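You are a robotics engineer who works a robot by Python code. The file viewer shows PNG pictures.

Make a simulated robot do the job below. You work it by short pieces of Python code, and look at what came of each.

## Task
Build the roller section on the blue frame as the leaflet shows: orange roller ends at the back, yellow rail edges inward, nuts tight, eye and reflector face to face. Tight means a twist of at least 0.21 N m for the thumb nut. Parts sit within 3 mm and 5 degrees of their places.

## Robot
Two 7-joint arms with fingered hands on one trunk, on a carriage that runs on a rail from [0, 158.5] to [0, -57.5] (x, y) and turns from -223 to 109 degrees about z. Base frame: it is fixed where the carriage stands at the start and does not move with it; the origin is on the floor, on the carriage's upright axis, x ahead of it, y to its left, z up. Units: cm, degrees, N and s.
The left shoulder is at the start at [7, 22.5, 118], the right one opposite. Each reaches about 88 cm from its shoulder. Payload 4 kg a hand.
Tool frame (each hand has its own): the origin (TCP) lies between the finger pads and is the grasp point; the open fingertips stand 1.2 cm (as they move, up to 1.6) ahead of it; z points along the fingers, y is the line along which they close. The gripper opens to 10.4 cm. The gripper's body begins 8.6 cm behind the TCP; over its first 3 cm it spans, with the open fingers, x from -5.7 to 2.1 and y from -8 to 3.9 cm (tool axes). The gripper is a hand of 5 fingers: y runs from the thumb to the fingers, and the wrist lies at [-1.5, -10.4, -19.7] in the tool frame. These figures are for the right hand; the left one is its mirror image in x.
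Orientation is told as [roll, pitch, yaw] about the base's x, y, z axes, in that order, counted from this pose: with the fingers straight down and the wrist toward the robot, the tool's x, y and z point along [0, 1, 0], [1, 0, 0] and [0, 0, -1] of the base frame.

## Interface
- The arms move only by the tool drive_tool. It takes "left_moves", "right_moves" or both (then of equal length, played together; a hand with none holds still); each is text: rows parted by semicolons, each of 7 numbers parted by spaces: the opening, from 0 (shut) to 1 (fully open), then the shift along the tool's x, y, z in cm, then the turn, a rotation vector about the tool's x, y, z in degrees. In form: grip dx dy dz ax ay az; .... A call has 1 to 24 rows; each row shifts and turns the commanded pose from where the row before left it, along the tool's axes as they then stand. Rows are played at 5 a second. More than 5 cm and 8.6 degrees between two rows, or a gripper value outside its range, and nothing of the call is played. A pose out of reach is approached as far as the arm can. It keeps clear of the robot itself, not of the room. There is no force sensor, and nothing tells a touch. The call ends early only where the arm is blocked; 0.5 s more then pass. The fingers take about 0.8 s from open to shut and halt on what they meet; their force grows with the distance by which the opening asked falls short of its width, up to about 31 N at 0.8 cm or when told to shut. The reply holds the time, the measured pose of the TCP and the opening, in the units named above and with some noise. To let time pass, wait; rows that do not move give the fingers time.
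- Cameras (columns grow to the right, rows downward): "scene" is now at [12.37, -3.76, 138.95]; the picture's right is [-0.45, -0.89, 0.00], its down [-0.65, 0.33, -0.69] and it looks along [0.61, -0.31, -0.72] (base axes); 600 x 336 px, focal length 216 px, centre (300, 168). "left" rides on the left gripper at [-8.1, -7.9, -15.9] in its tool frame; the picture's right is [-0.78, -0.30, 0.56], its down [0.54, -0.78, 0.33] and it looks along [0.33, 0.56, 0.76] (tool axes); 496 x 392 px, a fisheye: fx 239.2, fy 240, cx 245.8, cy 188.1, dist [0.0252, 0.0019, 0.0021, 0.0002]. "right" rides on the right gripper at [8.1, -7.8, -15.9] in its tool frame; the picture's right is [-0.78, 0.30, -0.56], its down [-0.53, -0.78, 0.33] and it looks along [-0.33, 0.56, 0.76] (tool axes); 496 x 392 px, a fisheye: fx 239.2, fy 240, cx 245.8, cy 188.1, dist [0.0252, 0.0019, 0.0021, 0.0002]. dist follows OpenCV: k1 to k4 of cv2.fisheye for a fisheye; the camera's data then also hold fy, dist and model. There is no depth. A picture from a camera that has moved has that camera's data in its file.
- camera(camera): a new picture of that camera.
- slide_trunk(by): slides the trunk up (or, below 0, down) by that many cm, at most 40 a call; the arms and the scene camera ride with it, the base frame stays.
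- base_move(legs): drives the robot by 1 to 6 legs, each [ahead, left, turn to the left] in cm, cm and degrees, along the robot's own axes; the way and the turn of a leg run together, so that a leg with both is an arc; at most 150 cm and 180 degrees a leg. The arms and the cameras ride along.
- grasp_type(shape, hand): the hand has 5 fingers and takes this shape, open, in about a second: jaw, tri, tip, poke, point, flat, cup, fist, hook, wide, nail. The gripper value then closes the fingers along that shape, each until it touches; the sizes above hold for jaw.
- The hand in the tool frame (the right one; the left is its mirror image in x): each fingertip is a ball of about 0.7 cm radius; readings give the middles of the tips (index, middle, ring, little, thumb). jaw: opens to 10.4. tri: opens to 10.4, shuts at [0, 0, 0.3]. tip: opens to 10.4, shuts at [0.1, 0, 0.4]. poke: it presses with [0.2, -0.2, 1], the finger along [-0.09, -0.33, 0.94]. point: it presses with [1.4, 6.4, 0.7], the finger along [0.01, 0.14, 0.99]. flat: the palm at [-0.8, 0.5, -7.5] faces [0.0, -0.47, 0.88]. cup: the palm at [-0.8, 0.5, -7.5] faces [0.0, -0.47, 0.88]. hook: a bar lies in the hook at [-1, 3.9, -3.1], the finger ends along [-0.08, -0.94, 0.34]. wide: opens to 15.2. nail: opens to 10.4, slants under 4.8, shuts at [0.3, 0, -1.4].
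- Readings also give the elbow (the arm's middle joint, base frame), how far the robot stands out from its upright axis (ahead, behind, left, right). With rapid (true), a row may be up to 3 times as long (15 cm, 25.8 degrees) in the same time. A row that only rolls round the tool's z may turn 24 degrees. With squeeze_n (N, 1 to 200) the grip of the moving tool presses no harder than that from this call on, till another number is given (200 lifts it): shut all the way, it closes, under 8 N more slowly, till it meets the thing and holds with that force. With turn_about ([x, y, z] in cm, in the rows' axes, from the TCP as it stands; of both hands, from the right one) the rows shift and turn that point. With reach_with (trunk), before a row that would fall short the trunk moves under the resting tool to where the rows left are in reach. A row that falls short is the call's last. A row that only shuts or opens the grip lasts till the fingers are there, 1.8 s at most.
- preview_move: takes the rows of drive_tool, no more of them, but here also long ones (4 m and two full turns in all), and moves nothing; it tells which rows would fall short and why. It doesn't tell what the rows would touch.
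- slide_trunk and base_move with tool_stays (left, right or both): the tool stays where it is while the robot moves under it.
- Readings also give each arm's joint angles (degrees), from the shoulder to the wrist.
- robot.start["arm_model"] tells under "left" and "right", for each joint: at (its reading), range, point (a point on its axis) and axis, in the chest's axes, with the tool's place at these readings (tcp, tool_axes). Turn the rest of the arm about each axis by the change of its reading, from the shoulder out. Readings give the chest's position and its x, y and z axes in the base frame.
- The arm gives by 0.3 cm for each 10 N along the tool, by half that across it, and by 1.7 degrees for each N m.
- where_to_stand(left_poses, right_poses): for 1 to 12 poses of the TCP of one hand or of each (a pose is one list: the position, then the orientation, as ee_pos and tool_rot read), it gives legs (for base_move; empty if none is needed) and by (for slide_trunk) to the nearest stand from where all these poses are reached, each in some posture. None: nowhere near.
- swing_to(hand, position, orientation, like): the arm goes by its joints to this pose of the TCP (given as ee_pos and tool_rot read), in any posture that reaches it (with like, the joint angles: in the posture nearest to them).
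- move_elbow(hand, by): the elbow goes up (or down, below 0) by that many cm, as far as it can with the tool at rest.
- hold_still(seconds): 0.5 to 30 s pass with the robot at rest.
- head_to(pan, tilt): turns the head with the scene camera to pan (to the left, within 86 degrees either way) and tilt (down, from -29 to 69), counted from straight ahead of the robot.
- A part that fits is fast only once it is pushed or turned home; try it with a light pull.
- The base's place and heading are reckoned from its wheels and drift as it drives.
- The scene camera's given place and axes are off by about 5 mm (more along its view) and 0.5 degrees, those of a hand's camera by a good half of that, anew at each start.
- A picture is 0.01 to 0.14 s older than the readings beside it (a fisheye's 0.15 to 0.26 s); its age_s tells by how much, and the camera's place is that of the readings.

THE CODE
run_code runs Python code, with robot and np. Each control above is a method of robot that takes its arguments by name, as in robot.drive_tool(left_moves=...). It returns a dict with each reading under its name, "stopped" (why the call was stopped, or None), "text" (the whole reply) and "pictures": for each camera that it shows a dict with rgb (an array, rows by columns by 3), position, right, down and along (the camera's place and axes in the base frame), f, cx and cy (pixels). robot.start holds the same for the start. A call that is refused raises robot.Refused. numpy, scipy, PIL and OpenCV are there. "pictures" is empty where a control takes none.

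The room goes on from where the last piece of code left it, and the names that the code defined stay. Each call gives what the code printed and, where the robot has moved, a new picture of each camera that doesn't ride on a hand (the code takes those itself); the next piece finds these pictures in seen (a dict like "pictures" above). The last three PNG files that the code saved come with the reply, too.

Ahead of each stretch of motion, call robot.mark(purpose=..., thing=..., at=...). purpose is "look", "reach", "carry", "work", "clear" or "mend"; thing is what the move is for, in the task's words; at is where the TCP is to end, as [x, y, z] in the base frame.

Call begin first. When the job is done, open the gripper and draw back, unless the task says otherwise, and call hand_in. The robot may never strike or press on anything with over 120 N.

Request:
begin()

```text
The code runs in /workdir/runs/start0.
time: 0.0
left_ee_pos: [62.32, -5.02, 123.89]
left_tool_rot: [0.0, 0.2, 0.1]
left_finger_gap: 10.34
left_shape: jaw
left_fingertips: [[-0.72, 5.79, 0.35], [1.09, 5.83, 0.44], [2.8, 6.01, 0.01], [4.31, 5.64, -1.88], [-0.05, -5.9, 0.28]]
left_joint angles: [96.2, -4.9, -46.9, 64.9, 39.4, -110.2, 47.7]
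left_elbow: [40.44, 18.02, 123.07]
right_ee_pos: [34.6, -52.15, 121.96]
right_tool_rot: [0.0, 0.0, 0.0]
right_finger_gap: 10.38
right_shape: jaw
right_fingertips: [[0.56, 5.76, 0.31], [-1.13, 5.93, 0.33], [-2.82, 5.86, 0.0], [-4.34, 5.71, -1.88], [0.02, -5.81, 0.18]]
right_joint angles: [6.3, 79.7, 53.9, 106.6, 87.6, -114.2, 9.0]
right_elbow: [8.73, -56.3, 113.63]
trunk travel left (down, up): [-67.5, 26.5]
robot x, y, heading: [-0.12, -0.16, -0.2]
stands out: [69.9, 22.8, 180.5, 79.5]
chest position: [0.02, -0.02, 118.14]
chest axes: [[1.0, 0.0, 0.0], [0.0, 1.0, 0.0], [0.0, 0.0, 1.0]]
head pan, tilt: [-27.0, 46.4]
at 0 s; pictures: scene
```

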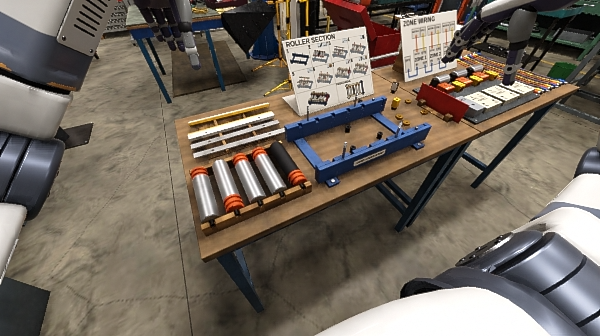

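```python
import numpy as np, cv2, json
from PIL import Image
print({k:(v if k not in('pictures',) else list(v.keys())) for k,v in robot.start.items() if k!='text'})
def save(p,name,s=2):
    im=p['rgb'] if isinstance(p,dict) else p
    Image.fromarray(im).resize((int(im.shape[1]*s),int(im.shape[0]*s)),Image.LANCZOS).save(name)
P={}
for c in ['scene','left','right']:
    r=robot.camera(camera=c)
    P[c]=r['pictures'][c]
    print(c,{k:v for k,v in P[c].items() if k!='rgb'})
    save(P[c],c+'.png',3 if c=='scene' else 2)
```

```text
{'stopped': None, 'time': 0.0, 'left_ee_pos': [62.32, -5.02, 123.89], 'left_tool_rot': [0.0, 0.2, 0.1], 'left_finger_gap': 10.34, 'left_shape': 'jaw', 'left_fingertips': [[-0.72, 5.79, 0.35], [1.09, 5.83, 0.44], [2.8, 6.01, 0.01], [4.31, 5.64, -1.88], [-0.05, -5.9, 0.28]], 'left_joint angles': [96.2, -4.9, -46.9, 64.9, 39.4, -110.2, 47.7], 'left_elbow': [40.44, 18.02, 123.07], 'right_ee_pos': [34.6, -52.15, 121.96], 'right_tool_rot': [0.0, 0.0, 0.0], 'right_finger_gap': 10.38, 'right_shape': 'jaw', 'right_fingertips': [[0.56, 5.76, 0.31], [-1.13, 5.93, 0.33], [-2.82, 5.86, 0.0], [-4.34, 5.71, -1.88], [0.02, -5.81, 0.18]], 'right_joint angles': [6.3, 79.7, 53.9, 106.6, 87.6, -114.2, 9.0], 'right_elbow': [8.73, -56.3, 113.63], 'trunk travel left (down, up)': [-67.5, 26.5], 'robot x, y, heading': [-0.12, -0.16, -0.2], 'stands out': [69.9, 22.8, 180.5, 79.5], 'chest position': [0.02, -0.02, 118.14], 'chest axes': [[1.0, 0.0, 0.0], [0.0, 1.0, 0.0], [0.0, 0.0, 1.0]], 'head pan, tilt': [-27.0, 46.4], 'pictures': ['scene', 'right', 'left'], 'arm_model': {'left': {'at': [96.19, -4.91, -46.85, 64.86, 39.44, -110.19, 47.72], 'range': [[-66.0, 170.0], [-23.0, 147.0], [-147.0, 147.0], [2.0, 144.0], [-164.0, 164.0], [-115.0, 115.0], [-172.0, 172.0]], 'point':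 [[7.0, 15.5, 0.0], [7.0, 22.5, 0.0], [17.1, 21.63, 1.1], [40.4, 18.13, 5.0], [45.36, 11.49, 11.33], [51.84, -3.63, 25.59], [55.15, -3.62, 21.19]], 'axis': [[0.0, -1.0, 0.0], [-0.1079, 0.0, 0.9942], [-0.9905, 0.0856, -0.1075], [0.0205, -0.6814, -0.7317], [-0.2978, 0.6944, -0.655], [-0.5905, -0.6731, -0.4452], [-0.6011, -0.0011, 0.7991]], 'slides': [False, False, False, False, False, False, False], 'tcp': [62.27, -5.1, 5.85], 'tool_axes': [[-0.001, 1.0, 0.0006], [1.0, 0.001, -0.0008], [-0.0008, 0.0006, -1.0]]}, 'right': {'at': [6.27, 79.7, 53.91, 106.61, 87.62, -114.23, 9.02], 'range': [[-66.0, 170.0], [-23.0, 147.0], [-147.0, 147.0], [2.0, 144.0], [-164.0, 164.0], [-115.0, 115.0], [-172.0, 172.0]], 'point': [[7.0, -15.5, 0.0], [7.0, -22.5, 0.0], [7.2, -32.54, -1.81], [8.66, -56.24, -4.34], [13.82, -56.75, 4.72], [24.09, -53.64, 23.65], [27.4, -53.64, 19.26]], 'axis': [[0.0, -1.0, 0.0], [-0.994, 0.0, -0.1093], [0.0195, -0.9839, -0.1778], [-0.8666, -0.1053, 0.4877], [0.4722, 0.1427, 0.8699], [0.1252, -0.9877, 0.0941], [0.6019, 0.0002, -0.7986]], 'slides': [False, False, False, False, False, False, False], 'tcp': [34.54, -52.14, 3.93], 'tool_axes': [[0.0, 1.0, 0.0002], [1.0, 0.0, 0.0], [0.0, 0.0002, -1.0]]}}}
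scene {'position': array([ 12.37,  -3.76, 138.95]), 'right': array([-0.4545, -0.8908,  0.    ]), 'down': array([-0.645 ,  0.3291, -0.6897]), 'along': array([ 0.6143, -0.3134, -0.7241]), 'f': 215.9, 'cx': 300.0, 'cy': 168.0, 'age_s': 0.047}
left {'position': array([ 54.52, -13.21, 139.79]), 'right': array([-0.2965, -0.7762, -0.5565]), 'down': array([-0.7773,  0.5347, -0.3316]), 'along': array([ 0.5548,  0.3342, -0.7618]), 'f': 239.2, 'cx': 245.8, 'cy': 188.1, 'fy': 240.0, 'dist': array([0.0252, 0.0019, 0.0021, 0.0002]), 'model': 'fisheye', 'age_s': 0.197}
right {'position': array([ 26.88, -43.93, 137.92]), 'right': array([ 0.2954, -0.7774,  0.5553]), 'down': array([-0.7775, -0.5333, -0.3331]), 'along': array([ 0.5552, -0.3333, -0.762 ]), 'f': 239.2, 'cx': 245.8, 'cy': 188.1, 'fy': 240.0, 'dist': array([0.0252, 0.0019, 0.0021, 0.0002]), 'model': 'fisheye', 'age_s': 0.201}
at 0 s; pictures: scene.png, left.png, right.png
```

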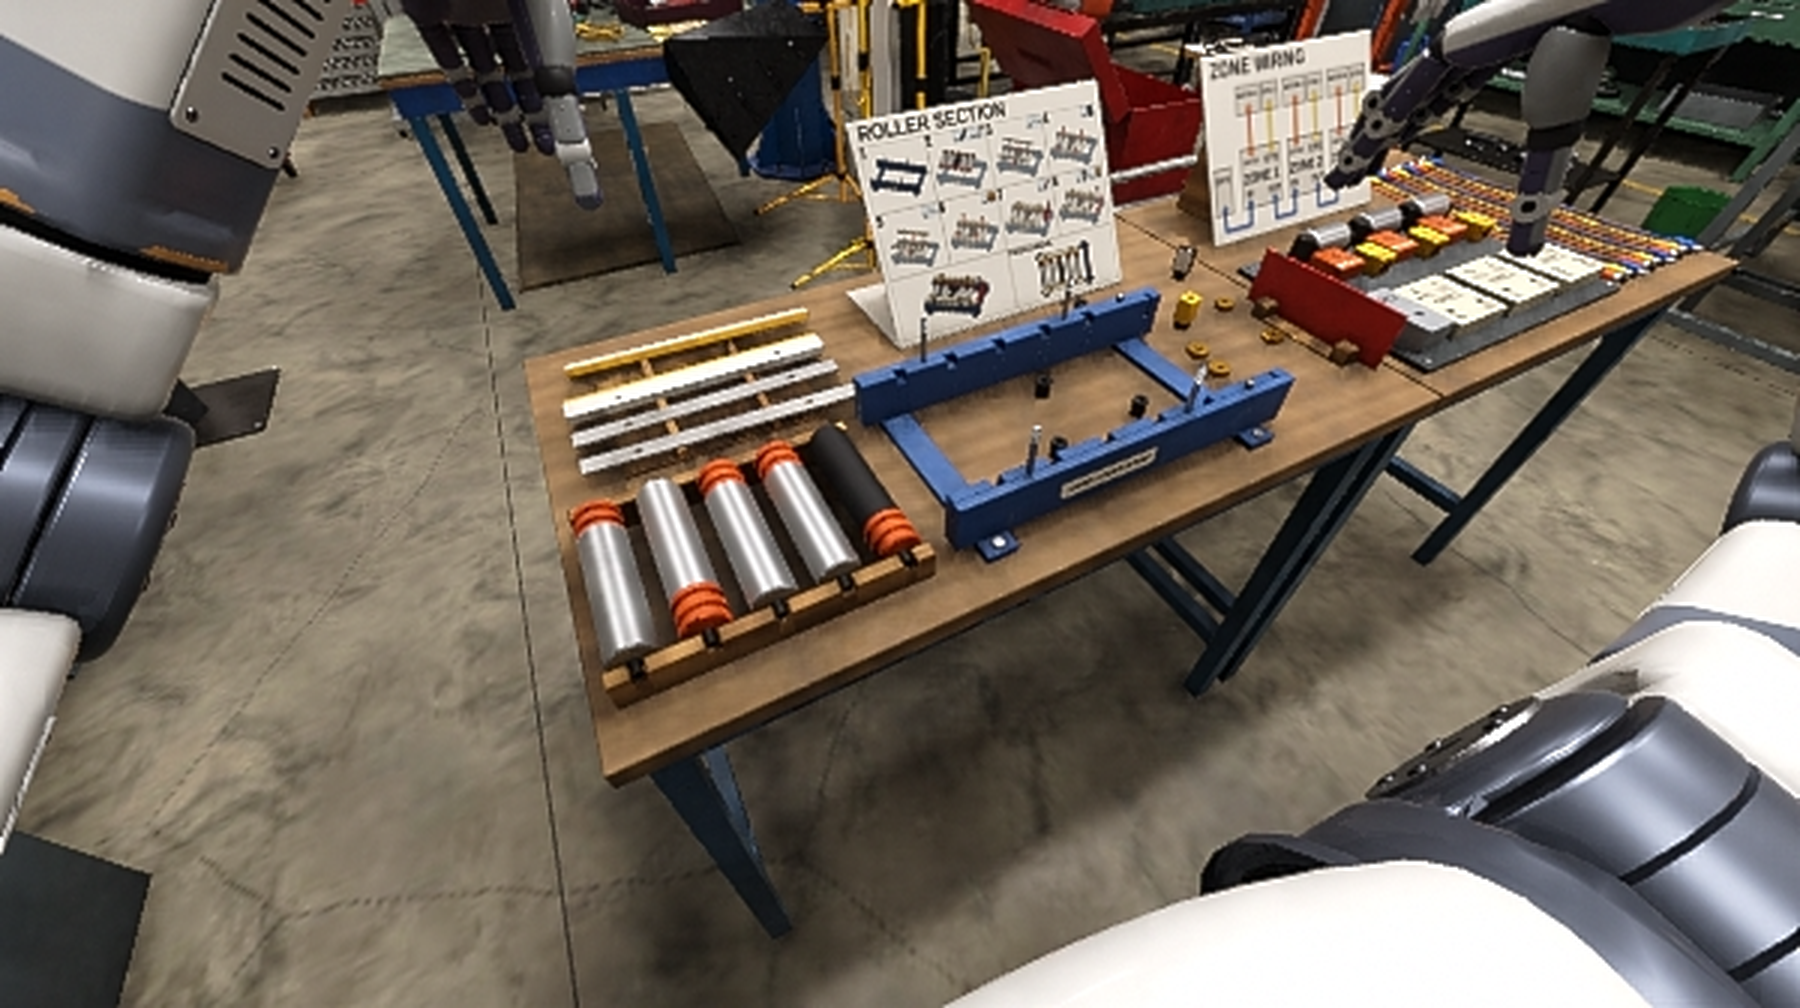

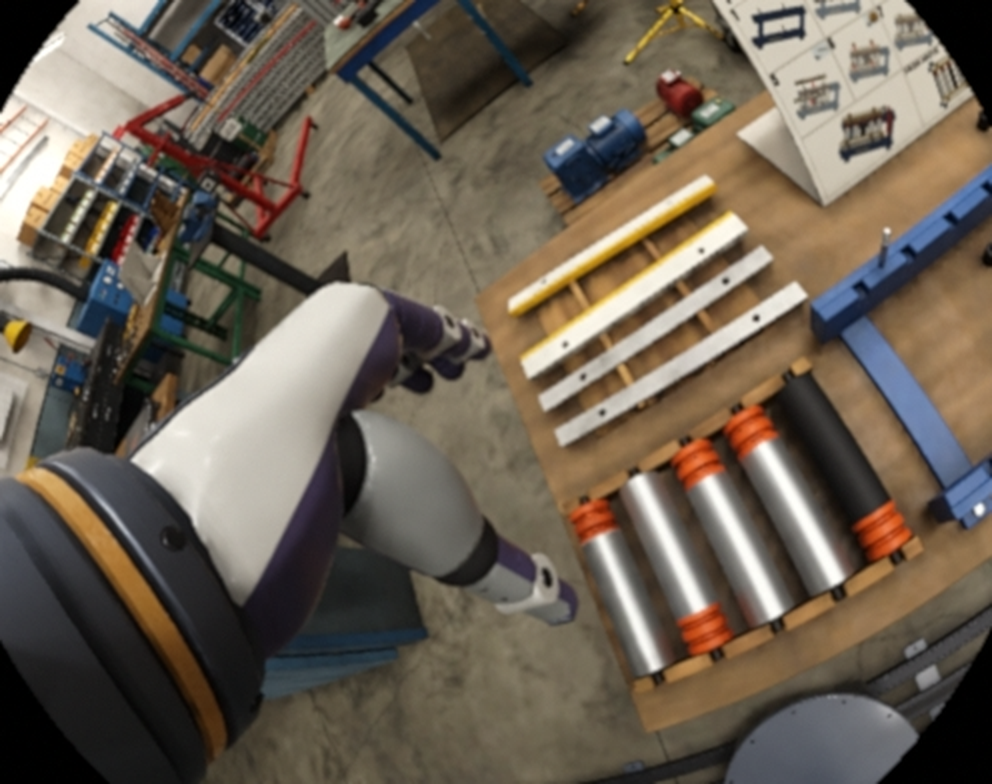

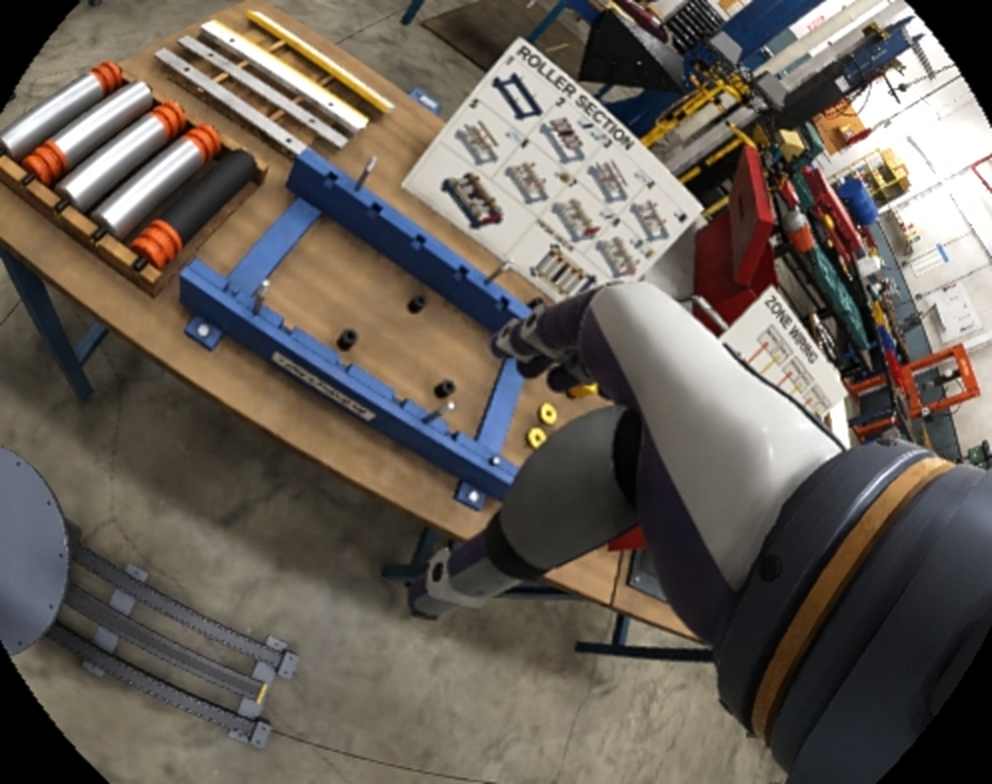

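```python
from scipy.spatial.transform import Rotation as Rot
def ray(p,u,v):
    if p.get('model')=='fisheye':
        x=(u-p['cx'])/p['f']; y=(v-p['cy'])/p['fy']
        td=np.hypot(x,y); k=p['dist']; t=td
        for _ in range(20):
            t=t-(t*(1+k[0]*t**2+k[1]*t**4+k[2]*t**6+k[3]*t**8)-td)/(1+3*k[0]*t**2+5*k[1]*t**4+7*k[2]*t**6+9*k[3]*t**8)
        s=np.sin(t)/max(td,1e-9)
        d=np.array([x*s,y*s,np.cos(t)])
    else:
        d=np.array([(u-p['cx'])/p['f'],(v-p['cy'])/p['f'],1.]); d/=np.linalg.norm(d)
    return d[0]*np.array(p['right'])+d[1]*np.array(p['down'])+d[2]*np.array(p['along'])
def proj(p,X):
    X=np.asarray(X,float); d=X-np.array(p['position'])
    x=d@np.array(p['right']); y=d@np.array(p['down']); z=d@np.array(p['along'])
    if p.get('model')=='fisheye':
        r=np.hypot(x,y); t=np.arctan2(r,z); k=p['dist']
        td=t*(1+k[0]*t**2+k[1]*t**4+k[2]*t**6+k[3]*t**8)
        r=np.maximum(r,1e-9)
        return np.stack([p['cx']+p['f']*td*x/r,p['cy']+p['fy']*td*y/r],-1)
    return np.stack([p['cx']+p['f']*x/z,p['cy']+p['f']*y/z],-1)
def onz(p,u,v,z):
    d=ray(p,u,v); o=np.array(p['position']); return o+d*(z-o[2])/d[2]
def tri(obs):
    A=np.zeros((3,3)); b=np.zeros(3)
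    for p,u,v in obs:
        d=ray(p,u,v); M=np.eye(3)-np.outer(d,d); A+=M; b+=M@np.array(p['position'])
    X=np.linalg.solve(A,b)
    return X,[np.round(proj(p,X)-[u,v],1).tolist() for p,u,v in obs]
def shot(c,n=4):
    ims=[];ps=[]
    for i in range(n):
        p=robot.camera(camera=c)['pictures'][c]; ims.append(p['rgb'].astype(np.float32)); ps.append(p)
    p=dict(ps[-1]); p['rgb']=np.clip(np.mean(ims,0)+.5,0,255).astype(np.uint8)
    for k in ['position','right','down','along']:
        p[k]=np.mean([q[k] for q in ps],0)
    return p
def crop(p,u0,v0,u1,v1,name,s=None,grid=True):
    im=p['rgb'][v0:v1,u0:u1]
    if s is None: s=max(1,int(min(1400/(u1-u0),1100/(v1-v0))))
    out=cv2.resize(im,None,fx=s,fy=s,interpolation=cv2.INTER_CUBIC)
    if grid:
        st=10 if (u1-u0)<=200 else 20
        for u in range((u0//st+1)*st,u1,st):
            x=int((u-u0+.5)*s); cv2.line(out,(x,0),(x,8),(0,255,0),1); cv2.putText(out,str(u),(x-12,20),0,0.4,(0,255,0),1)
        for v in range((v0//st+1)*st,v1,st):
            y=int((v-v0+.5)*s); cv2.line(out,(0,y),(8,y),(0,255,0),1); cv2.putText(out,str(v),(10,y+4),0,0.4,(0,255,0),1)
    Image.fromarray(out).save(name)
S0=shot('scene',6);L0=shot('left',6);R0=shot('right',6)
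crop(S0,270,20,390,120,'a.png')
crop(S0,270,70,480,200,'b.png')
crop(R0,190,10,360,170,'c.png')
```

```text
at 0 s; pictures: a.png, b.png, c.png
```

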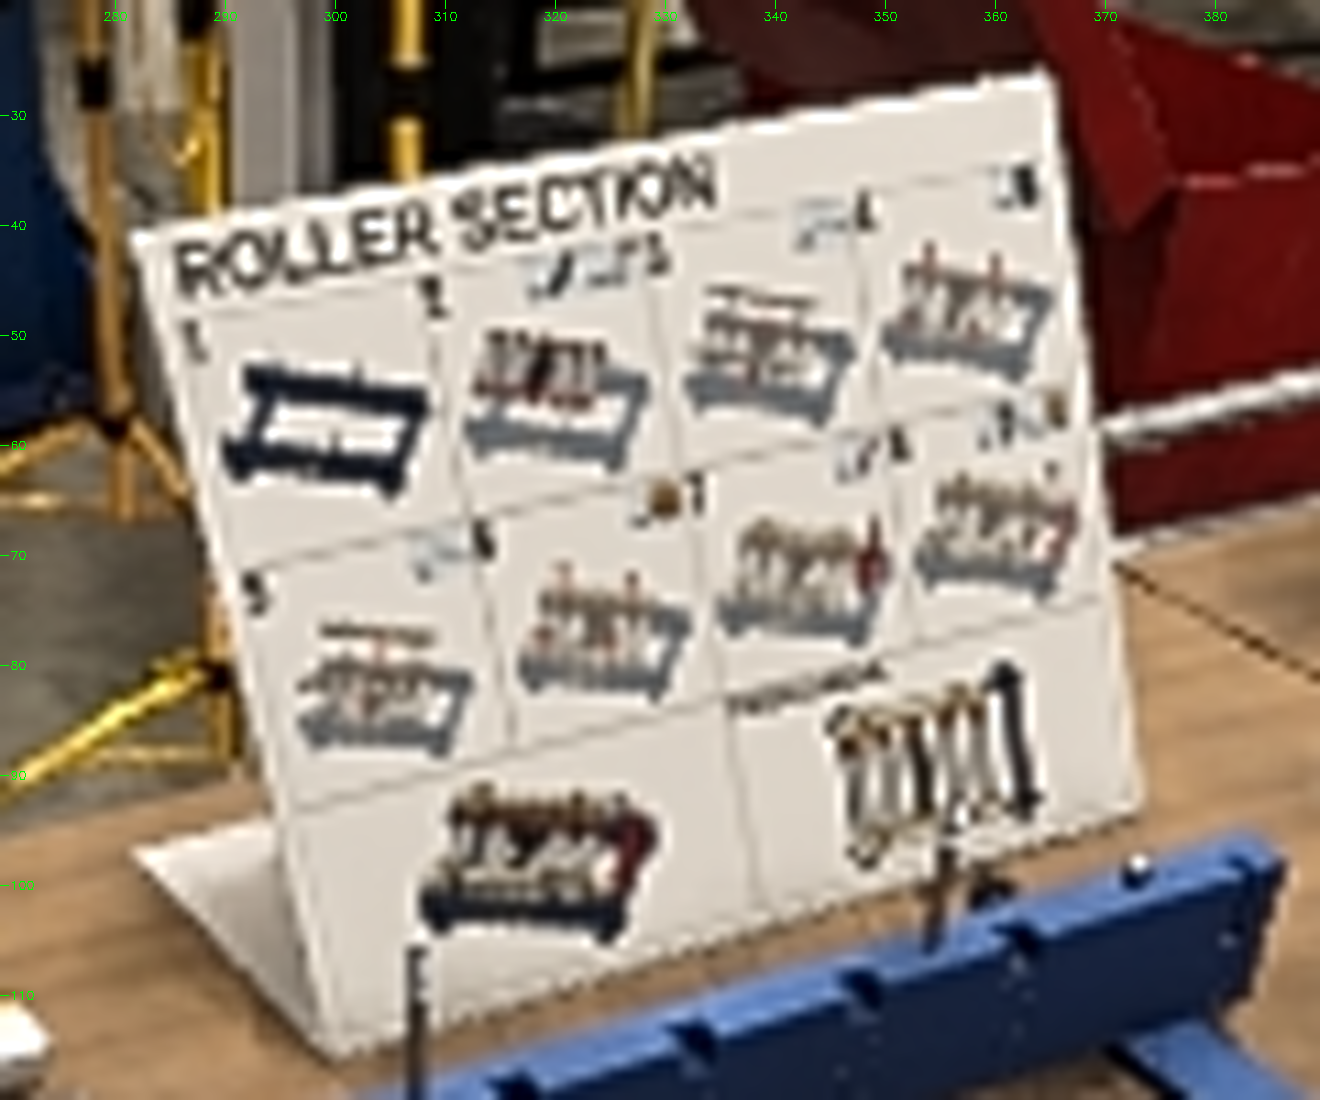

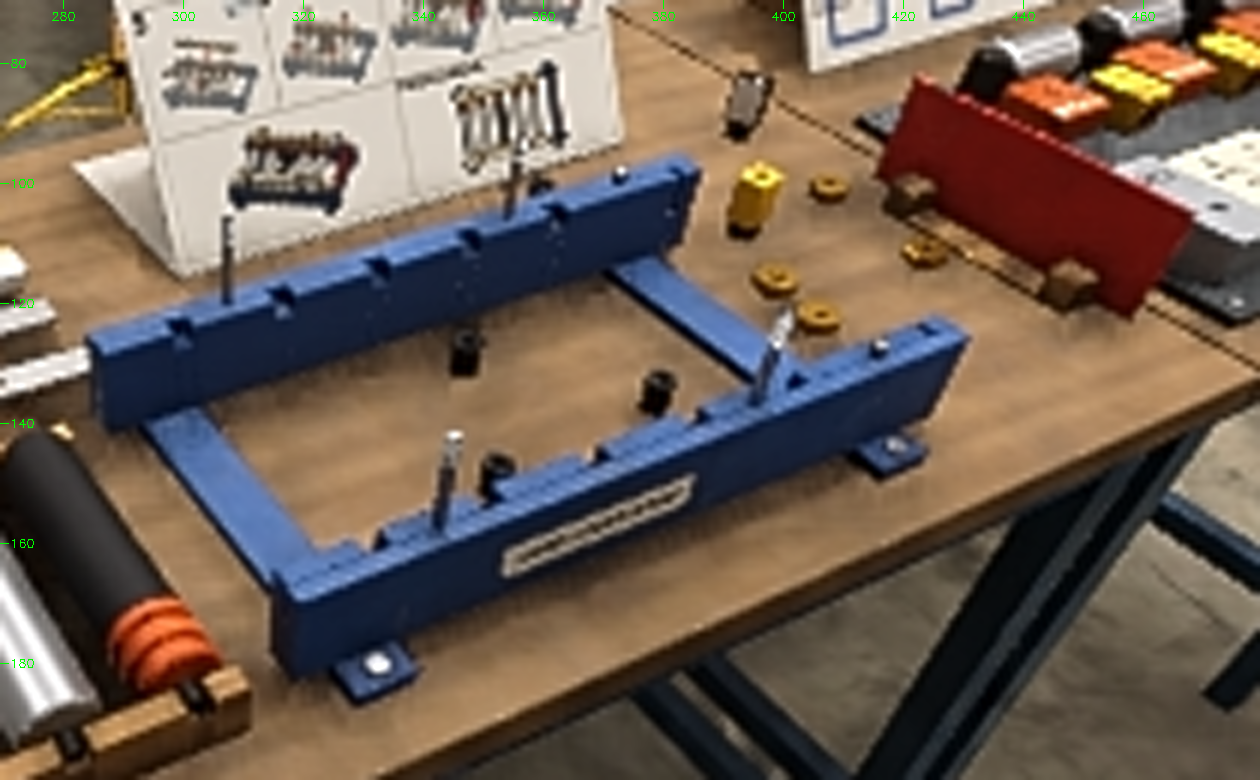

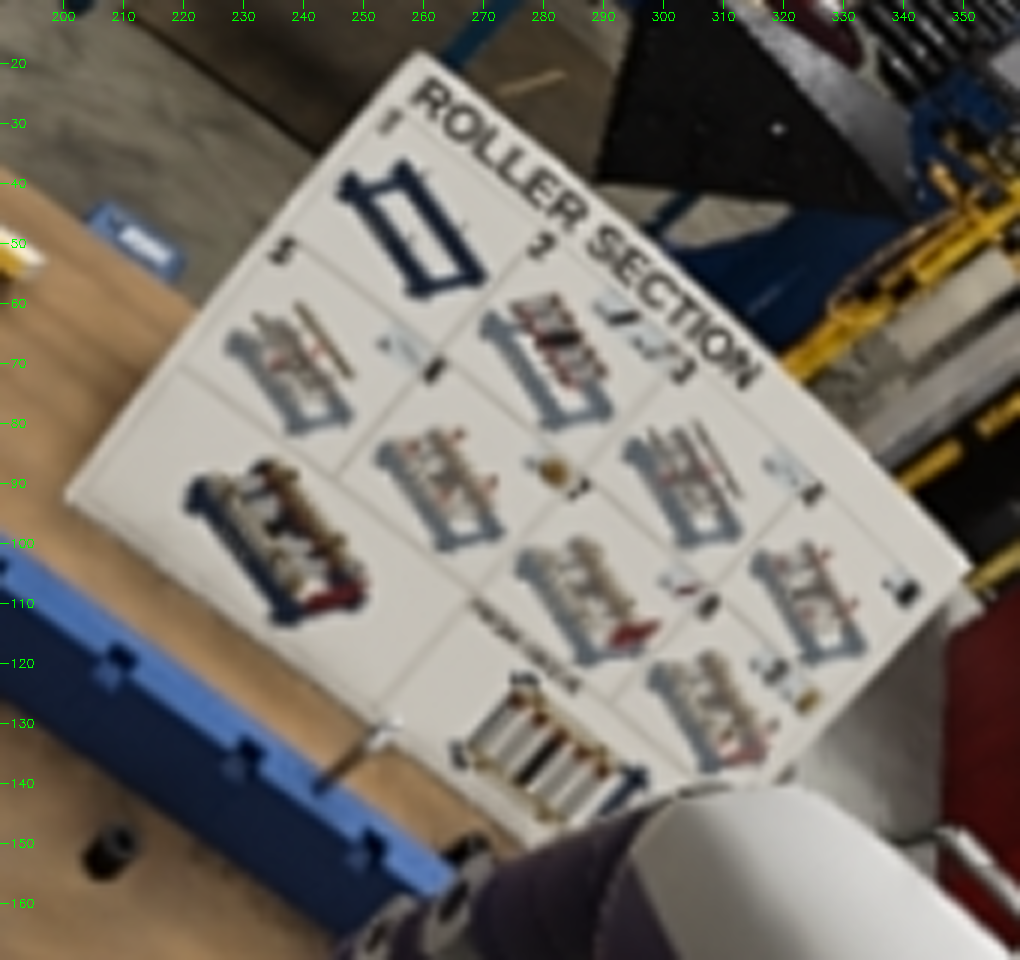

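```python
crop(R0,70,60,310,280,'a.png',5)
crop(L0,240,70,496,370,'b.png',4)
crop(S0,170,90,330,270,'c.png',6)
```

```text
at 0 s; pictures: a.png, b.png, c.png
```

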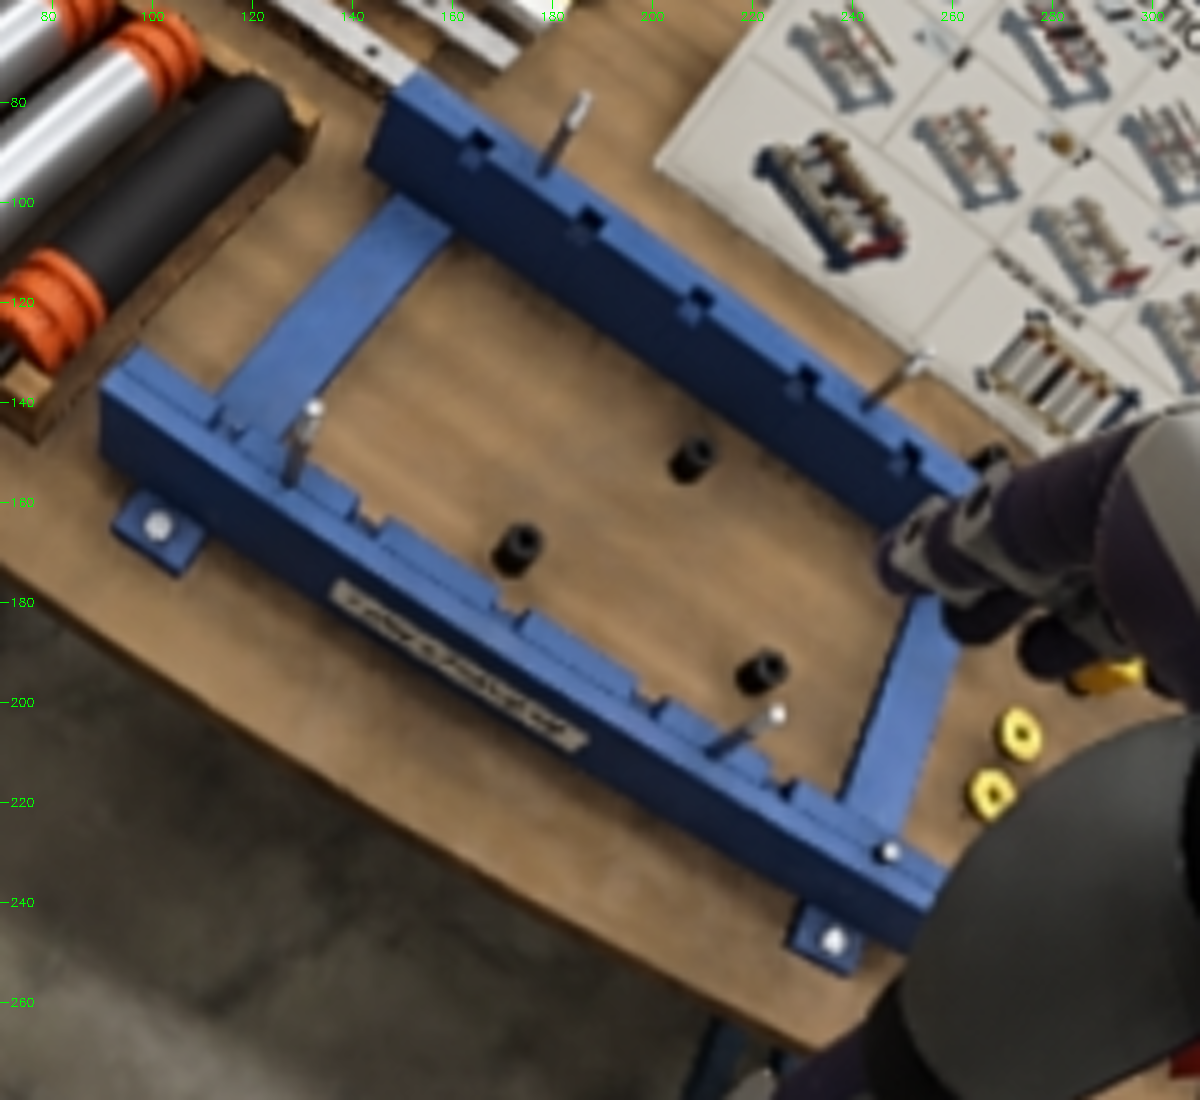

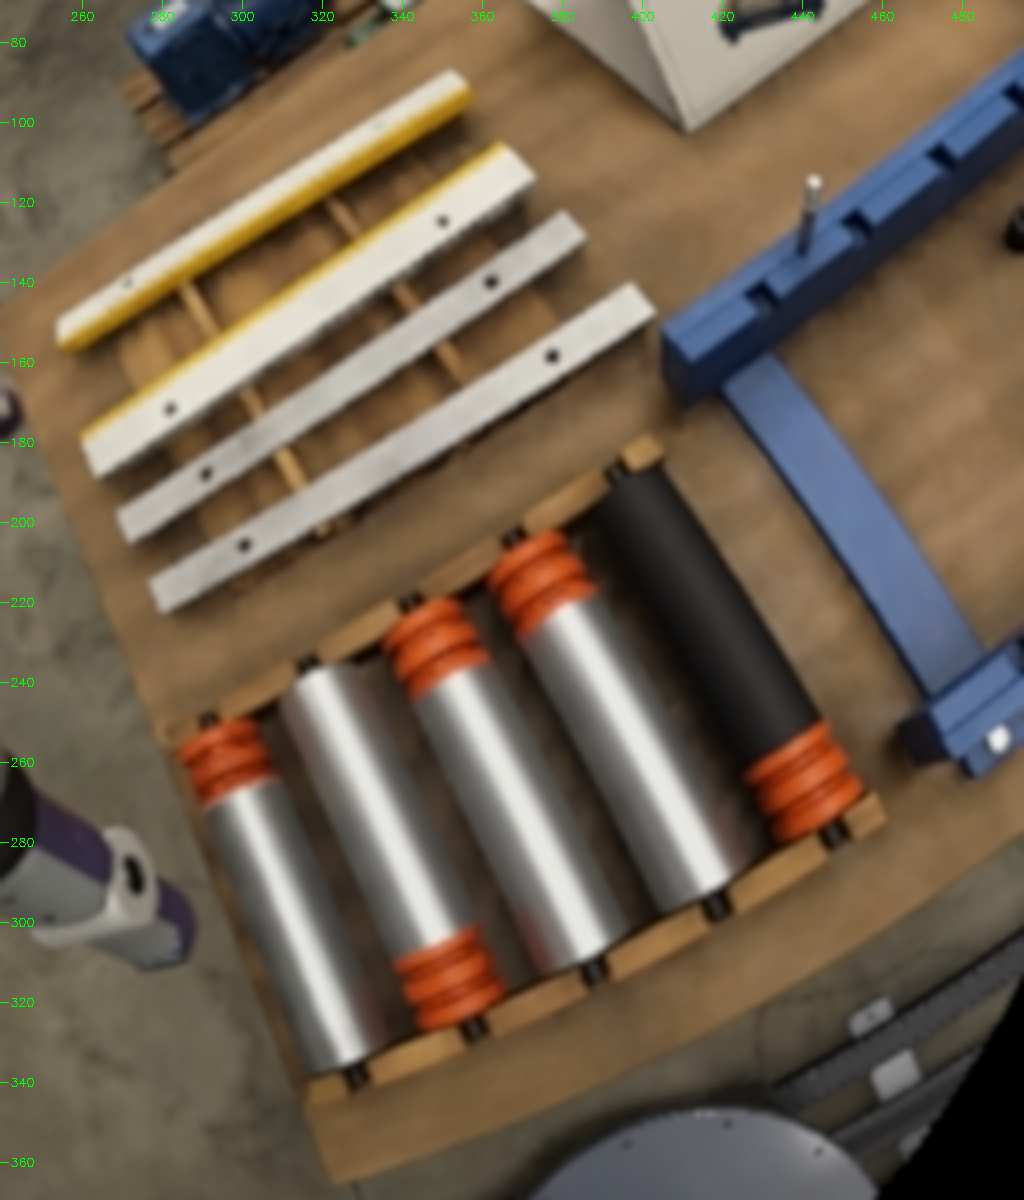

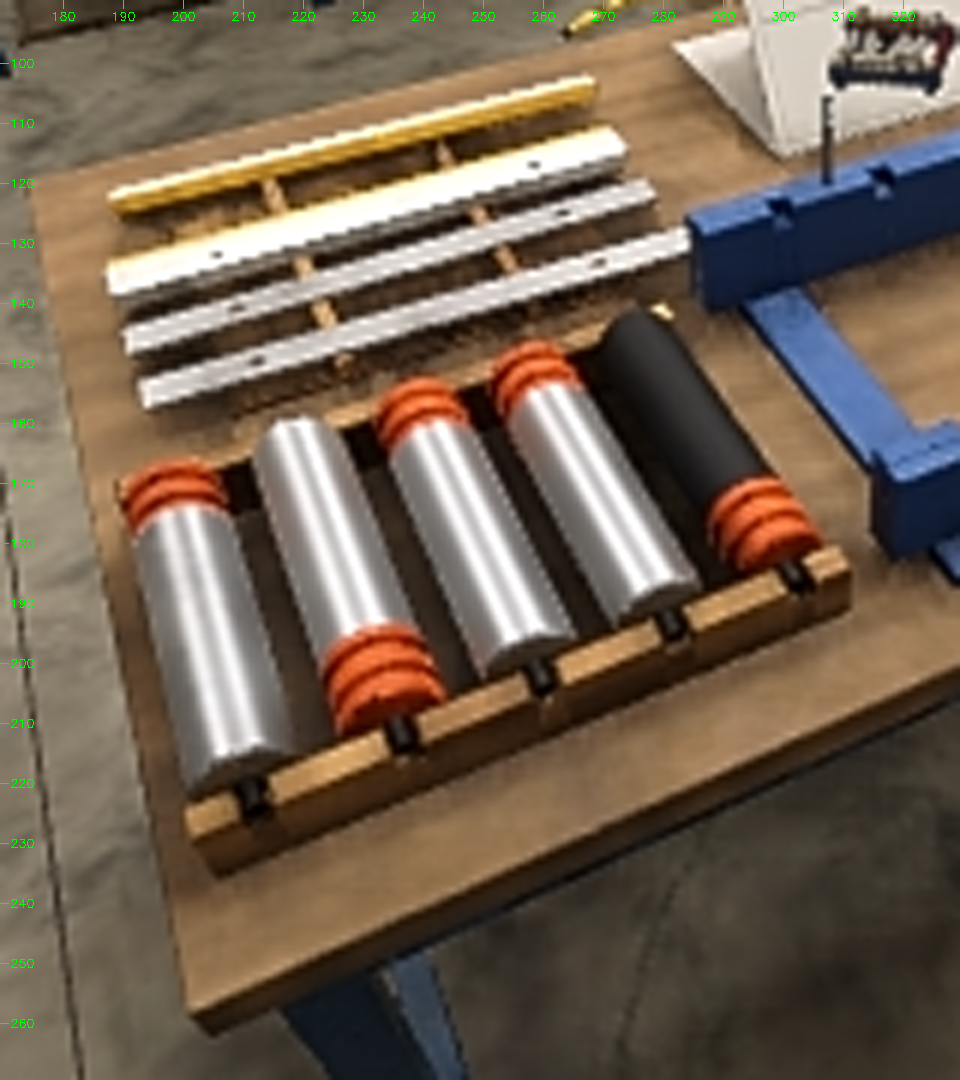

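```python
def cp(u0,v0,s):
    return lambda x,y:(u0+x/s-.5,v0+y/s-.5)
sb=cp(270,70,6); sc=cp(170,90,6); ra=cp(70,60,5); lb=cp(240,70,4); sa=cp(270,20,11); rc=cp(190,10,6)
pts={
'studBL_top':[(S0,*sb(228,218)),(R0,*ra(583,98)),(L0,*lb(814,182))],
'studBL_bot':[(S0,*sb(226,302)),(R0,*ra(542,175)),(L0,*lb(804,253))],
'studFL_top':[(S0,*sb(454,437)),(R0,*ra(315,408))],
'studFL_bot':[(S0,*sb(440,527)),(R0,*ra(290,485))],
'studFR_top':[(S0,*sb(787,315)),(R0,*ra(777,714))],
'studFR_bot':[(S0,*sb(757,402)),(R0,*ra(712,752))],
'studBR_top':[(S0,*sb(521,150)),(R0,*ra(927,355))],
'studBR_bot':[(S0,*sb(509,215)),(R0,*ra(866,407))],
'footL':[(S0,*sb(378,663)),(R0,*ra(158,525)),(L0,*lb(998,739))],
'footR':[(S0,*sb(895,443)),(R0,*ra(834,940))],
'pinF':[(S0,*sb(880,346)),(R0,*ra(890,851))],
'sp1':[(S0,*sb(468,339)),(R0,*ra(700,448))],
'sp2':[(S0,*sb(661,379)),(R0,*ra(769,664))],
'sp3':[(S0,*sb(499,463)),(R0,*ra(526,538))],
'nut1':[(S0,*sb(777,277)),(R0,*ra(1021,734))],
'nut2':[(S0,*sb(818,314)),(R0,*ra(993,793))],
'h1L':[(S0,*sc(256,359)),(L0,*lb(245,545))],
'h1R':[(S0,*sc(599,263)),(L0,*lb(552,356))],
'h2L':[(S0,*sc(237,308)),(L0,*lb(206,473))],
'h2R':[(S0,*sc(563,213)),(L0,*lb(491,282))],
'h3L':[(S0,*sc(217,255)),(L0,*lb(170,409))],
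'h3R':[(S0,*sc(534,165)),(L0,*lb(442,221))],
'ax1':[(S0,*sc(254,797)),(L0,*lb(356,1076))],
'ax2':[(S0,*sc(404,736)),(L0,*lb(474,1028))],
'ax3':[(S0,*sc(540,677)),(L0,*lb(594,969))],
'ax4':[(S0,*sc(671,625)),(L0,*lb(717,905))],
'ax5':[(S0,*sc(795,577)),(L0,*lb(834,832))],
'tabFL':[(S0,*sc(190,1015)),(L0,*lb(335,1183))],
'leafBL':[(S0,*sa(335,1058)),(L0,*lb(690,130)),(R0,*rc(66,495))],
'leafTL':[(S0,*sa(133,233)),(R0,*rc(420,50))],
'leafTR':[(S0,*sa(1048,72)),(R0,*rc(972,562))],
}
T={}
for k,o in pts.items():
    X,e=tri(o);T[k]=X;print(k,X.round(1),e)
```

```text
studBL_top [ 71.9 -36.8  99.2] [[-0.6, -0.2], [2.0, -0.3], [0.7, 2.7]]
studBL_bot [ 71.8 -36.9  93.4] [[-0.4, 0.0], [1.4, -0.4], [0.5, 1.7]]
studFL_top [ 49.1 -36.8  99.6] [[-0.2, -0.3], [-0.2, 0.6]]
studFL_bot [ 48.9 -36.9  93.8] [[-0.2, -0.3], [-0.2, 0.5]]
studFR_top [ 48.7 -57.4 100.2] [[-0.2, -0.2], [-0.2, 0.4]]
studFR_bot [ 48.5 -57.4  94.8] [[-0.4, -0.4], [-0.3, 0.9]]
studBR_top [ 71.2 -57.7  99. ] [[-0.2, -0.6], [-0.5, 0.8]]
studBR_bot [ 70.4 -57.2  94.7] [[0.1, 0.1], [-0.0, -0.2]]
footL [ 47.  -32.5  87.6] [[-1.0, -0.3], [1.5, 0.5], [0.4, 1.9]]
footR [ 46.1 -68.3  89.4] [[-0.2, -0.2], [-0.2, 0.4]]
pinF [ 48.6 -66.4  95.5] [[-0.4, -0.4], [-0.3, 0.7]]
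sp1 [ 65.6 -51.5  89.8] [[0.1, 0.0], [-0.0, -0.1]]
sp2 [ 56.9 -59.7  89.9] [[-0.1, -0.2], [-0.2, 0.4]]
sp3 [ 55.6 -46.5  89.2] [[-0.3, -0.4], [-0.3, 0.6]]
nut1 [ 62.4 -75.1  89.4] [[0.0, -0.1], [-0.2, 0.1]]
nut2 [ 58.1 -74.5  89.3] [[-0.1, -0.2], [-0.2, 0.3]]
h1L [79.  -2.2 87.2] [[-0.0, -0.1], [0.1, 0.1]]
h1R [ 78.3 -23.9  87.3] [[-0.2, -0.0], [0.4, -0.0]]
h2L [84.9 -2.  86.9] [[-0.3, -0.1], [0.4, 0.1]]
h2R [ 84.7 -23.8  87.2] [[-0.2, -0.0], [0.4, 0.0]]
h3L [90.1 -1.9 87.6] [[-0.2, -0.1], [0.3, 0.1]]
h3R [ 89.9 -23.7  88. ] [[-0.2, -0.1], [0.3, 0.1]]
ax1 [48.4  3.9 88.4] [[-0.5, 0.0], [0.5, -0.1]]
ax2 [48.4 -2.8 88.4] [[-0.4, 0.0], [0.4, -0.1]]
ax3 [48.5 -9.4 88.5] [[-0.1, 0.0], [0.2, 0.0]]
ax4 [ 48.4 -16.1  88.6] [[-0.0, 0.0], [0.0, 0.0]]
ax5 [ 48.4 -22.8  88.5] [[-0.1, 0.0], [0.2, -0.0]]
tabFL [42.2  8.8 84.2] [[-0.1, 0.0], [0.1, 0.0]]
leafBL [ 85.4 -40.7  86.5] [[-0.6, -0.4], [0.5, 2.1], [1.4, 0.0]]
leafTL [ 99.3 -40.1 112. ] [[0.2, 0.5], [0.3, -0.5]]
leafTR [ 97.7 -79.3 113. ] [[0.2, 0.8], [0.5, -0.8]]
at 0 s; pictures: none, as the robot has not moved
```

```python
import time, os
print(os.cpu_count())
r=robot.camera(camera='right'); print(r.keys()); print(r['text'])
ps=[robot.camera(camera='right')['pictures']['right'] for i in range(8)]
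print(np.std([p['position'] for p in ps],0),np.std([p['along'] for p in ps],0))
print([m for m in dir(robot) if not m.startswith('_')])
r=robot.preview_move(right_moves="1 0 20 10 0 0 0"); print(r['text'])
print(robot.where_to_stand(right_poses=[[65.6,-51.5,88,0,0,0],[56,-46,88,0,0,0],[77,-64,88,0,0,0]])['text'])
```

```text
2
dict_keys(['stopped', 'text', 'taken', 'pictures'])
taken
[0. 0. 0.] [0. 0. 0.]
['Refused', 'start']
every row is in reach
right fingertips at the last pose, as now bent (base frame): [[60.3, -51.5, 111.6], [60.4, -53.2, 111.5], [60.4, -54.9, 111.9], [60.2, -56.4, 113.8], [48.6, -52.1, 111.7]]
legs: [[0.01, -29.97, 0.0], [0.0, 0.0, 30.0]]
by: -10.0
at 0 s; pictures: scene
```

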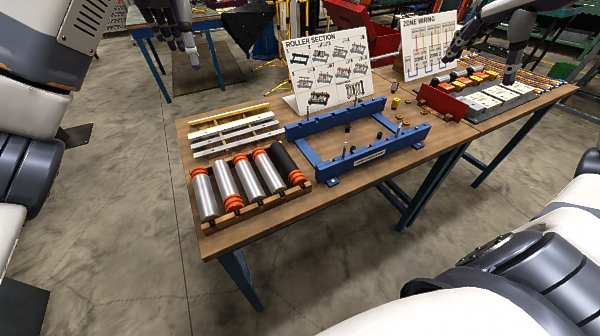

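```python
from scipy.optimize import least_squares
np.set_printoptions(suppress=True,linewidth=150)
AM=robot.start['arm_model']
RD=np.array([[0,1,0],[1,0,0],[0,0,-1.]]).T
def rpy2R(rpy): return Rot.from_euler('xyz',rpy,degrees=True).as_matrix()@RD
def R2rpy(R): return Rot.from_matrix(R@RD.T).as_euler('xyz',degrees=True)
def rv(v): return Rot.from_rotvec(np.radians(v)).as_matrix()
def Rz(a): return rv([0,0,a])
def Ry(a): return rv([0,a,0])
def Rx(a): return rv([a,0,0])
_A={h:dict(at=np.array(m['at']),pt=np.array(m['point']),ax=np.array(m['axis'])/np.linalg.norm(m['axis'],axis=1)[:,None],tcp=np.array(m['tcp']),R=Rot.from_matrix(np.array(m['tool_axes']).T).as_matrix(),rng=np.array(m['range'])) for h,m in AM.items()}
def _rod(a,t):
    K=np.array([[0,-a[2],a[1]],[a[2],0,-a[0]],[-a[1],a[0],0]]); return np.eye(3)+np.sin(t)*K+(1-np.cos(t))*K@K
def fk(h,q,full=False):
    m=_A[h]; R=np.eye(3); t=np.zeros(3); pts=[];axs=[]
    for i in range(7):
        pts.append(R@m['pt'][i]+t); axs.append(R@m['ax'][i])
        Ri=_rod(m['ax'][i],np.radians(q[i]-m['at'][i])); ti=m['pt'][i]-Ri@m['pt'][i]
        t=R@ti+t; R=R@Ri
    if full: return R@m['tcp']+t,R@m['R'],np.array(pts),np.array(axs)
    return R@m['tcp']+t,R@m['R']
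def ik(h,p,R,q0,stand=None,iters=80,margin=3):
    # stand=(y,heading,chest z)
    if stand is not None:
        B=Rz(stand[1]); p=B.T@(np.array(p)-[0,stand[0],stand[2]]); R=B.T@R
    m=_A[h]; q=np.array(q0,float); lo=m['rng'][:,0]+margin; hi=m['rng'][:,1]-margin
    for it in range(iters):
        pp,RR,pts,axs=fk(h,q,True)
        e=np.r_[p-pp,20*Rot.from_matrix(R@RR.T).as_rotvec()]
        if np.linalg.norm(e)<0.01: break
        J=np.vstack([np.cross(axs,pp-pts).T,20*axs.T])
        free=np.ones(7,bool)
        for _ in range(3):
            Jf=J*free
            dq=np.degrees(Jf.T@np.linalg.solve(Jf@Jf.T+1.0*np.eye(6),e))
            bad=((q<=lo+1e-6)&(dq<0))|((q>=hi-1e-6)&(dq>0))
            if not bad.any(): break
            free&=~bad
        s=min(1,15/max(np.abs(dq).max(),1e-9)); q=np.clip(q+s*dq,lo,hi)
    return q,np.linalg.norm(e)
rng=np.random.default_rng(0)
def iks(h,p,R,stand,n=12):
    m=_A[h]; out=[]
    for i in range(n):
        q0=m['rng'][:,0]+(m['rng'][:,1]-m['rng'][:,0])*rng.uniform(.15,.85,7)
        q,e=ik(h,p,R,q0,stand,50)
        if e<0.05:
            mg=np.minimum(q-m['rng'][:,0],m['rng'][:,1]-q).min(); out.append((mg,q))
    out.sort(key=lambda a:-a[0]); return out
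ST=robot.start
for h in['left','right']:
    p,R,pts,axs=fk(h,ST[h+'_joint angles'],True); print(p,R2rpy(R)); print(np.linalg.norm(pts[3]-pts[1]),np.linalg.norm(pts[5]-pts[3]))
    print(R.T@axs[6],R.T@(pts[5]-p))
t=time.time()
for yaw in[-90,-45,0,45,90]:
    for st in[(-30,0,118),(-30,0,130),(-30,0,110)]:
        o=iks('right',[60,-50,92],rpy2R([0,0,yaw]),st)
        print(yaw,st,[ (round(a),b.round().tolist()) for a,b in o[:2]])
print(time.time()-t)
```

```text
[62.27126457 -5.08840442  5.85357063] [ 0.11344317 -0.01680551  0.05804925]
34.053735233892 32.06741810648934
[-0.00001927 -0.60177478 -0.79866583] [  1.49227831 -10.44430606 -19.73076243]
[ 34.55117712 -52.14843427   3.94540272] [ 0.00219579 -0.05159358 -0.00170274]
34.058461491110506 32.066883133530375
[0.00004028 0.60188627 0.79858181] [ -1.49605561 -10.44999969 -19.72029984]
-90 (-30, 0, 118) [(9, [111.0, 12.0, -138.0, 79.0, 100.0, -85.0, 145.0]), (3, [88.0, 24.0, -97.0, 79.0, -112.0, 112.0, -37.0])]
-90 (-30, 0, 130) [(19, [91.0, 14.0, -128.0, 71.0, -96.0, 86.0, -31.0]), (6, [35.0, -13.0, -5.0, 71.0, -47.0, -109.0, 87.0])]
-90 (-30, 0, 110) [(3, [101.0, 23.0, -105.0, 80.0, -100.0, 112.0, -38.0]), (3, [101.0, 23.0, -105.0, 80.0, 80.0, -112.0, 142.0])]
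-45 (-30, 0, 118) [(14, [113.0, 26.0, -133.0, 99.0, 71.0, -71.0, 122.0]), (12, [73.0, 36.0, -78.0, 99.0, 40.0, -103.0, 101.0])]
-45 (-30, 0, 130) [(34, [82.0, 31.0, -111.0, 91.0, 47.0, -81.0, 119.0]), (27, [70.0, 34.0, -93.0, 91.0, 37.0, -88.0, 110.0])]
-45 (-30, 0, 110) [(10, [88.0, 37.0, -84.0, 100.0, 53.0, -105.0, 102.0]), (9, [86.0, 37.0, -82.0, 100.0, 51.0, -106.0, 101.0])]
0 (-30, 0, 118) [(22, [38.0, 28.0, -28.0, 106.0, 25.0, -93.0, 32.0]), (22, [38.0, 28.0, -28.0, 106.0, 25.0, -93.0, 32.0])]
0 (-30, 0, 130) [(46, [46.0, 42.0, -61.0, 98.0, 30.0, -67.0, 54.0]), (43, [35.0, 35.0, -44.0, 98.0, 24.0, -72.0, 42.0])]
0 (-30, 0, 110) [(37, [96.0, 50.0, -95.0, 107.0, 61.0, -70.0, 63.0]), (37, [92.0, 50.0, -89.0, 107.0, 60.0, -72.0, 62.0])]
45 (-30, 0, 118) [(43, [49.0, 43.0, -41.0, 95.0, 68.0, -72.0, -10.0]), (33, [42.0, 35.0, -27.0, 95.0, 60.0, -82.0, -15.0])]
45 (-30, 0, 130) [(17, [26.0, 7.0, 2.0, 87.0, -147.0, 87.0, 137.0]), (15, [96.0, 41.0, -132.0, 87.0, 105.0, -15.0, -10.0])]
45 (-30, 0, 110) [(35, [58.0, 43.0, -41.0, 96.0, 72.0, -80.0, -6.0]), (26, [52.0, 36.0, -28.0, 96.0, 65.0, -89.0, -10.0])]
90 (-30, 0, 118) [(37, [95.0, 42.0, -110.0, 73.0, -44.0, 61.0, 105.0]), (24, [57.0, 34.0, -40.0, 73.0, 88.0, -91.0, -63.0])]
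90 (-30, 0, 130) [(52, [68.0, 39.0, -84.0, 64.0, -65.0, 63.0, 102.0]), (35, [50.0, 32.0, -46.0, 64.0, -93.0, 80.0, 106.0])]
90 (-30, 0, 110) [(37, [94.0, 44.0, -94.0, 74.0, 127.0, -72.0, -65.0]), (36, [84.0, 43.0, -76.0, 74.0, -65.0, 79.0, 119.0])]
4.191335916519165
at 0 s; pictures: none, as the robot has not moved
```

```python
import pickle
LAST=dict(robot.start); LOG=[]; PICS={}
CMD={h:[np.array(LAST[h+'_ee_pos']),rpy2R(LAST[h+'_tool_rot'])] for h in['left','right']}
GRIP={'left':1.0,'right':1.0}
def upd(r):
    global LAST
    LAST={**LAST,**{k:v for k,v in r.items() if k!='pictures'}}; LOG.append({k:v for k,v in r.items() if k not in('pictures',)})
    if r.get('stopped'): print('STOPPED:',r['stopped'])
    return r
def meas(h): return np.array(LAST[h+'_ee_pos']),rpy2R(LAST[h+'_tool_rot'])
def sync(h=None):
    for k in([h] if h else ['left','right']): CMD[k]=list(meas(k))
def show(h):
    p,R=meas(h); c=CMD[h]
    print(h,'t',LAST['time'],'pos',p,'rot',LAST[h+'_tool_rot'],'gap',LAST[h+'_finger_gap'],'| meas-cmd',(p-c[0]).round(2),np.degrees(Rot.from_matrix(R@c[1].T).as_rotvec()).round(2),'\n   q',LAST[h+'_joint angles'],'elbow',LAST[h+'_elbow'],'chest',LAST['chest position'])
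def tips(h):
    p,R=meas(h); return p+np.array(LAST[h+'_fingertips'])@R.T
def snap(c,name,n=4):
    p=shot(c,n); p['cam']=c; p['read']=dict(LAST); p['epoch']=EPOCH; PICS[name]=p; return p
EPOCH=0
for n,p,c in[('S0',S0,'scene'),('L0',L0,'left'),('R0',R0,'right')]:
    p['cam']=c;p['read']=dict(LAST);p['epoch']=0;PICS[n]=p
def path(start,wps,g0,step=4.0,astep=7.5,round_=0.0):
    # wps: list of (pos,R,grip[,step]) -> list of (pos,R,grip)
    out=[]; p0,R0_=start
    for w in wps:
        p1=np.array(w[0],float); R1=w[1] if w[1] is not None else R0_; g1=w[2] if len(w)>2 and w[2] is not None else g0
        st=w[3] if len(w)>3 else step
        rr=Rot.from_matrix(R0_.T@R1).as_rotvec()
        n=max(1,int(np.ceil(max(np.linalg.norm(p1-p0)/st,np.degrees(np.linalg.norm(rr))/astep)-1e-6)))
        for i in range(1,n+1):
            s=i/n; out.append((p0+(p1-p0)*s,R0_@Rot.from_rotvec(rr*s).as_matrix(),g0+(g1-g0)*s))
        p0,R0_,g0=p1,R1,g1
    return out
def rows(start,pl):
    p0,R0_=start; out=[]
    for p,R,g in pl:
        d=R0_.T@(p-p0); a=np.degrees(Rot.from_matrix(R0_.T@R).as_rotvec())
        out.append('%.4f %.4f %.4f %.4f %.4f %.4f %.4f'%(min(1,max(0,g)),*d,*a)); p0,R0_=p,R
    return out
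def play(h,pl,**kw):
    r=None
    nch=int(np.ceil(len(pl)/24)); sz=int(np.ceil(len(pl)/nch))
    for i in range(0,len(pl),sz):
        ch=pl[i:i+sz]
        r=upd(robot.drive_tool(**{h+'_moves':'; '.join(rows(CMD[h],ch))},**kw))
        CMD[h]=[ch[-1][0].copy(),ch[-1][1].copy()]; GRIP[h]=ch[-1][2]
        p,R=meas(h)
        if r.get('stopped') or np.linalg.norm(p-CMD[h][0])>1.5:
            print('!! deviation',(p-CMD[h][0]).round(2)); print(r['text'][:600]); raise RuntimeError('stopped')
    return r
def go(h,wps,step=4.0,astep=7.5,**kw):
    return play(h,path(CMD[h],wps,GRIP[h],step,astep),**kw)
def prev(h,wps,start=None):
    pl=path(CMD[h],wps,GRIP[h],12,20)
    r=robot.preview_move(**{h+'_moves':'; '.join(rows(CMD[h],pl))}); print(r['text']); return r
def D(yaw=0,pitch=0,roll=0): return rpy2R([roll,pitch,yaw])
robot.mark(purpose='reach',thing='spacer inside the frame',at=[55.6,-46.5,88])
r=upd(robot.base_move(legs=[[0,-22,0]])); EPOCH=1; print(r['text']); sync()
S1=snap('scene','S1');L1=snap('left','L1');R1=snap('right','R1')
save(S1,'a.png',3);save(L1,'b.png');save(R1,'c.png')
```

```text
time: 2.4
left_ee_pos: [62.3, -26.65, 123.9]
left_tool_rot: [0.0, 0.2, 0.1]
left_finger_gap: 10.34
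left_shape: jaw
left_fingertips: [[-0.72, 5.79, 0.35], [1.09, 5.83, 0.44], [2.8, 6.01, 0.01], [4.31, 5.64, -1.88], [-0.05, -5.9, 0.28]]
left_joint angles: [96.2, -4.9, -46.9, 64.9, 39.4, -110.2, 47.7]
left_elbow: [40.52, -3.3, 122.71]
right_ee_pos: [34.6, -73.8, 121.91]
right_tool_rot: [0.0, 0.0, 0.0]
right_finger_gap: 10.38
right_shape: jaw
right_fingertips: [[0.56, 5.76, 0.31], [-1.13, 5.93, 0.33], [-2.82, 5.86, 0.0], [-4.34, 5.71, -1.88], [0.02, -5.81, 0.18]]
right_joint angles: [6.3, 79.7, 53.9, 106.6, 87.6, -114.2, 9.0]
right_elbow: [8.84, -77.35, 113.71]
trunk travel left (down, up): [-67.5, 26.5]
robot x, y, heading: [0.14, -21.32, 0.1]
stands out: [69.9, 22.8, 202.1, 62.1]
chest position: [0.02, -21.53, 118.03]
chest axes: [[1.0, 0.0, 0.0], [0.0, 1.0, -0.0007], [0.0, 0.0007, 1.0]]
head pan, tilt: [-27.0, 46.4]
at 2 s; pictures: scene, a.png, b.png, c.png
```

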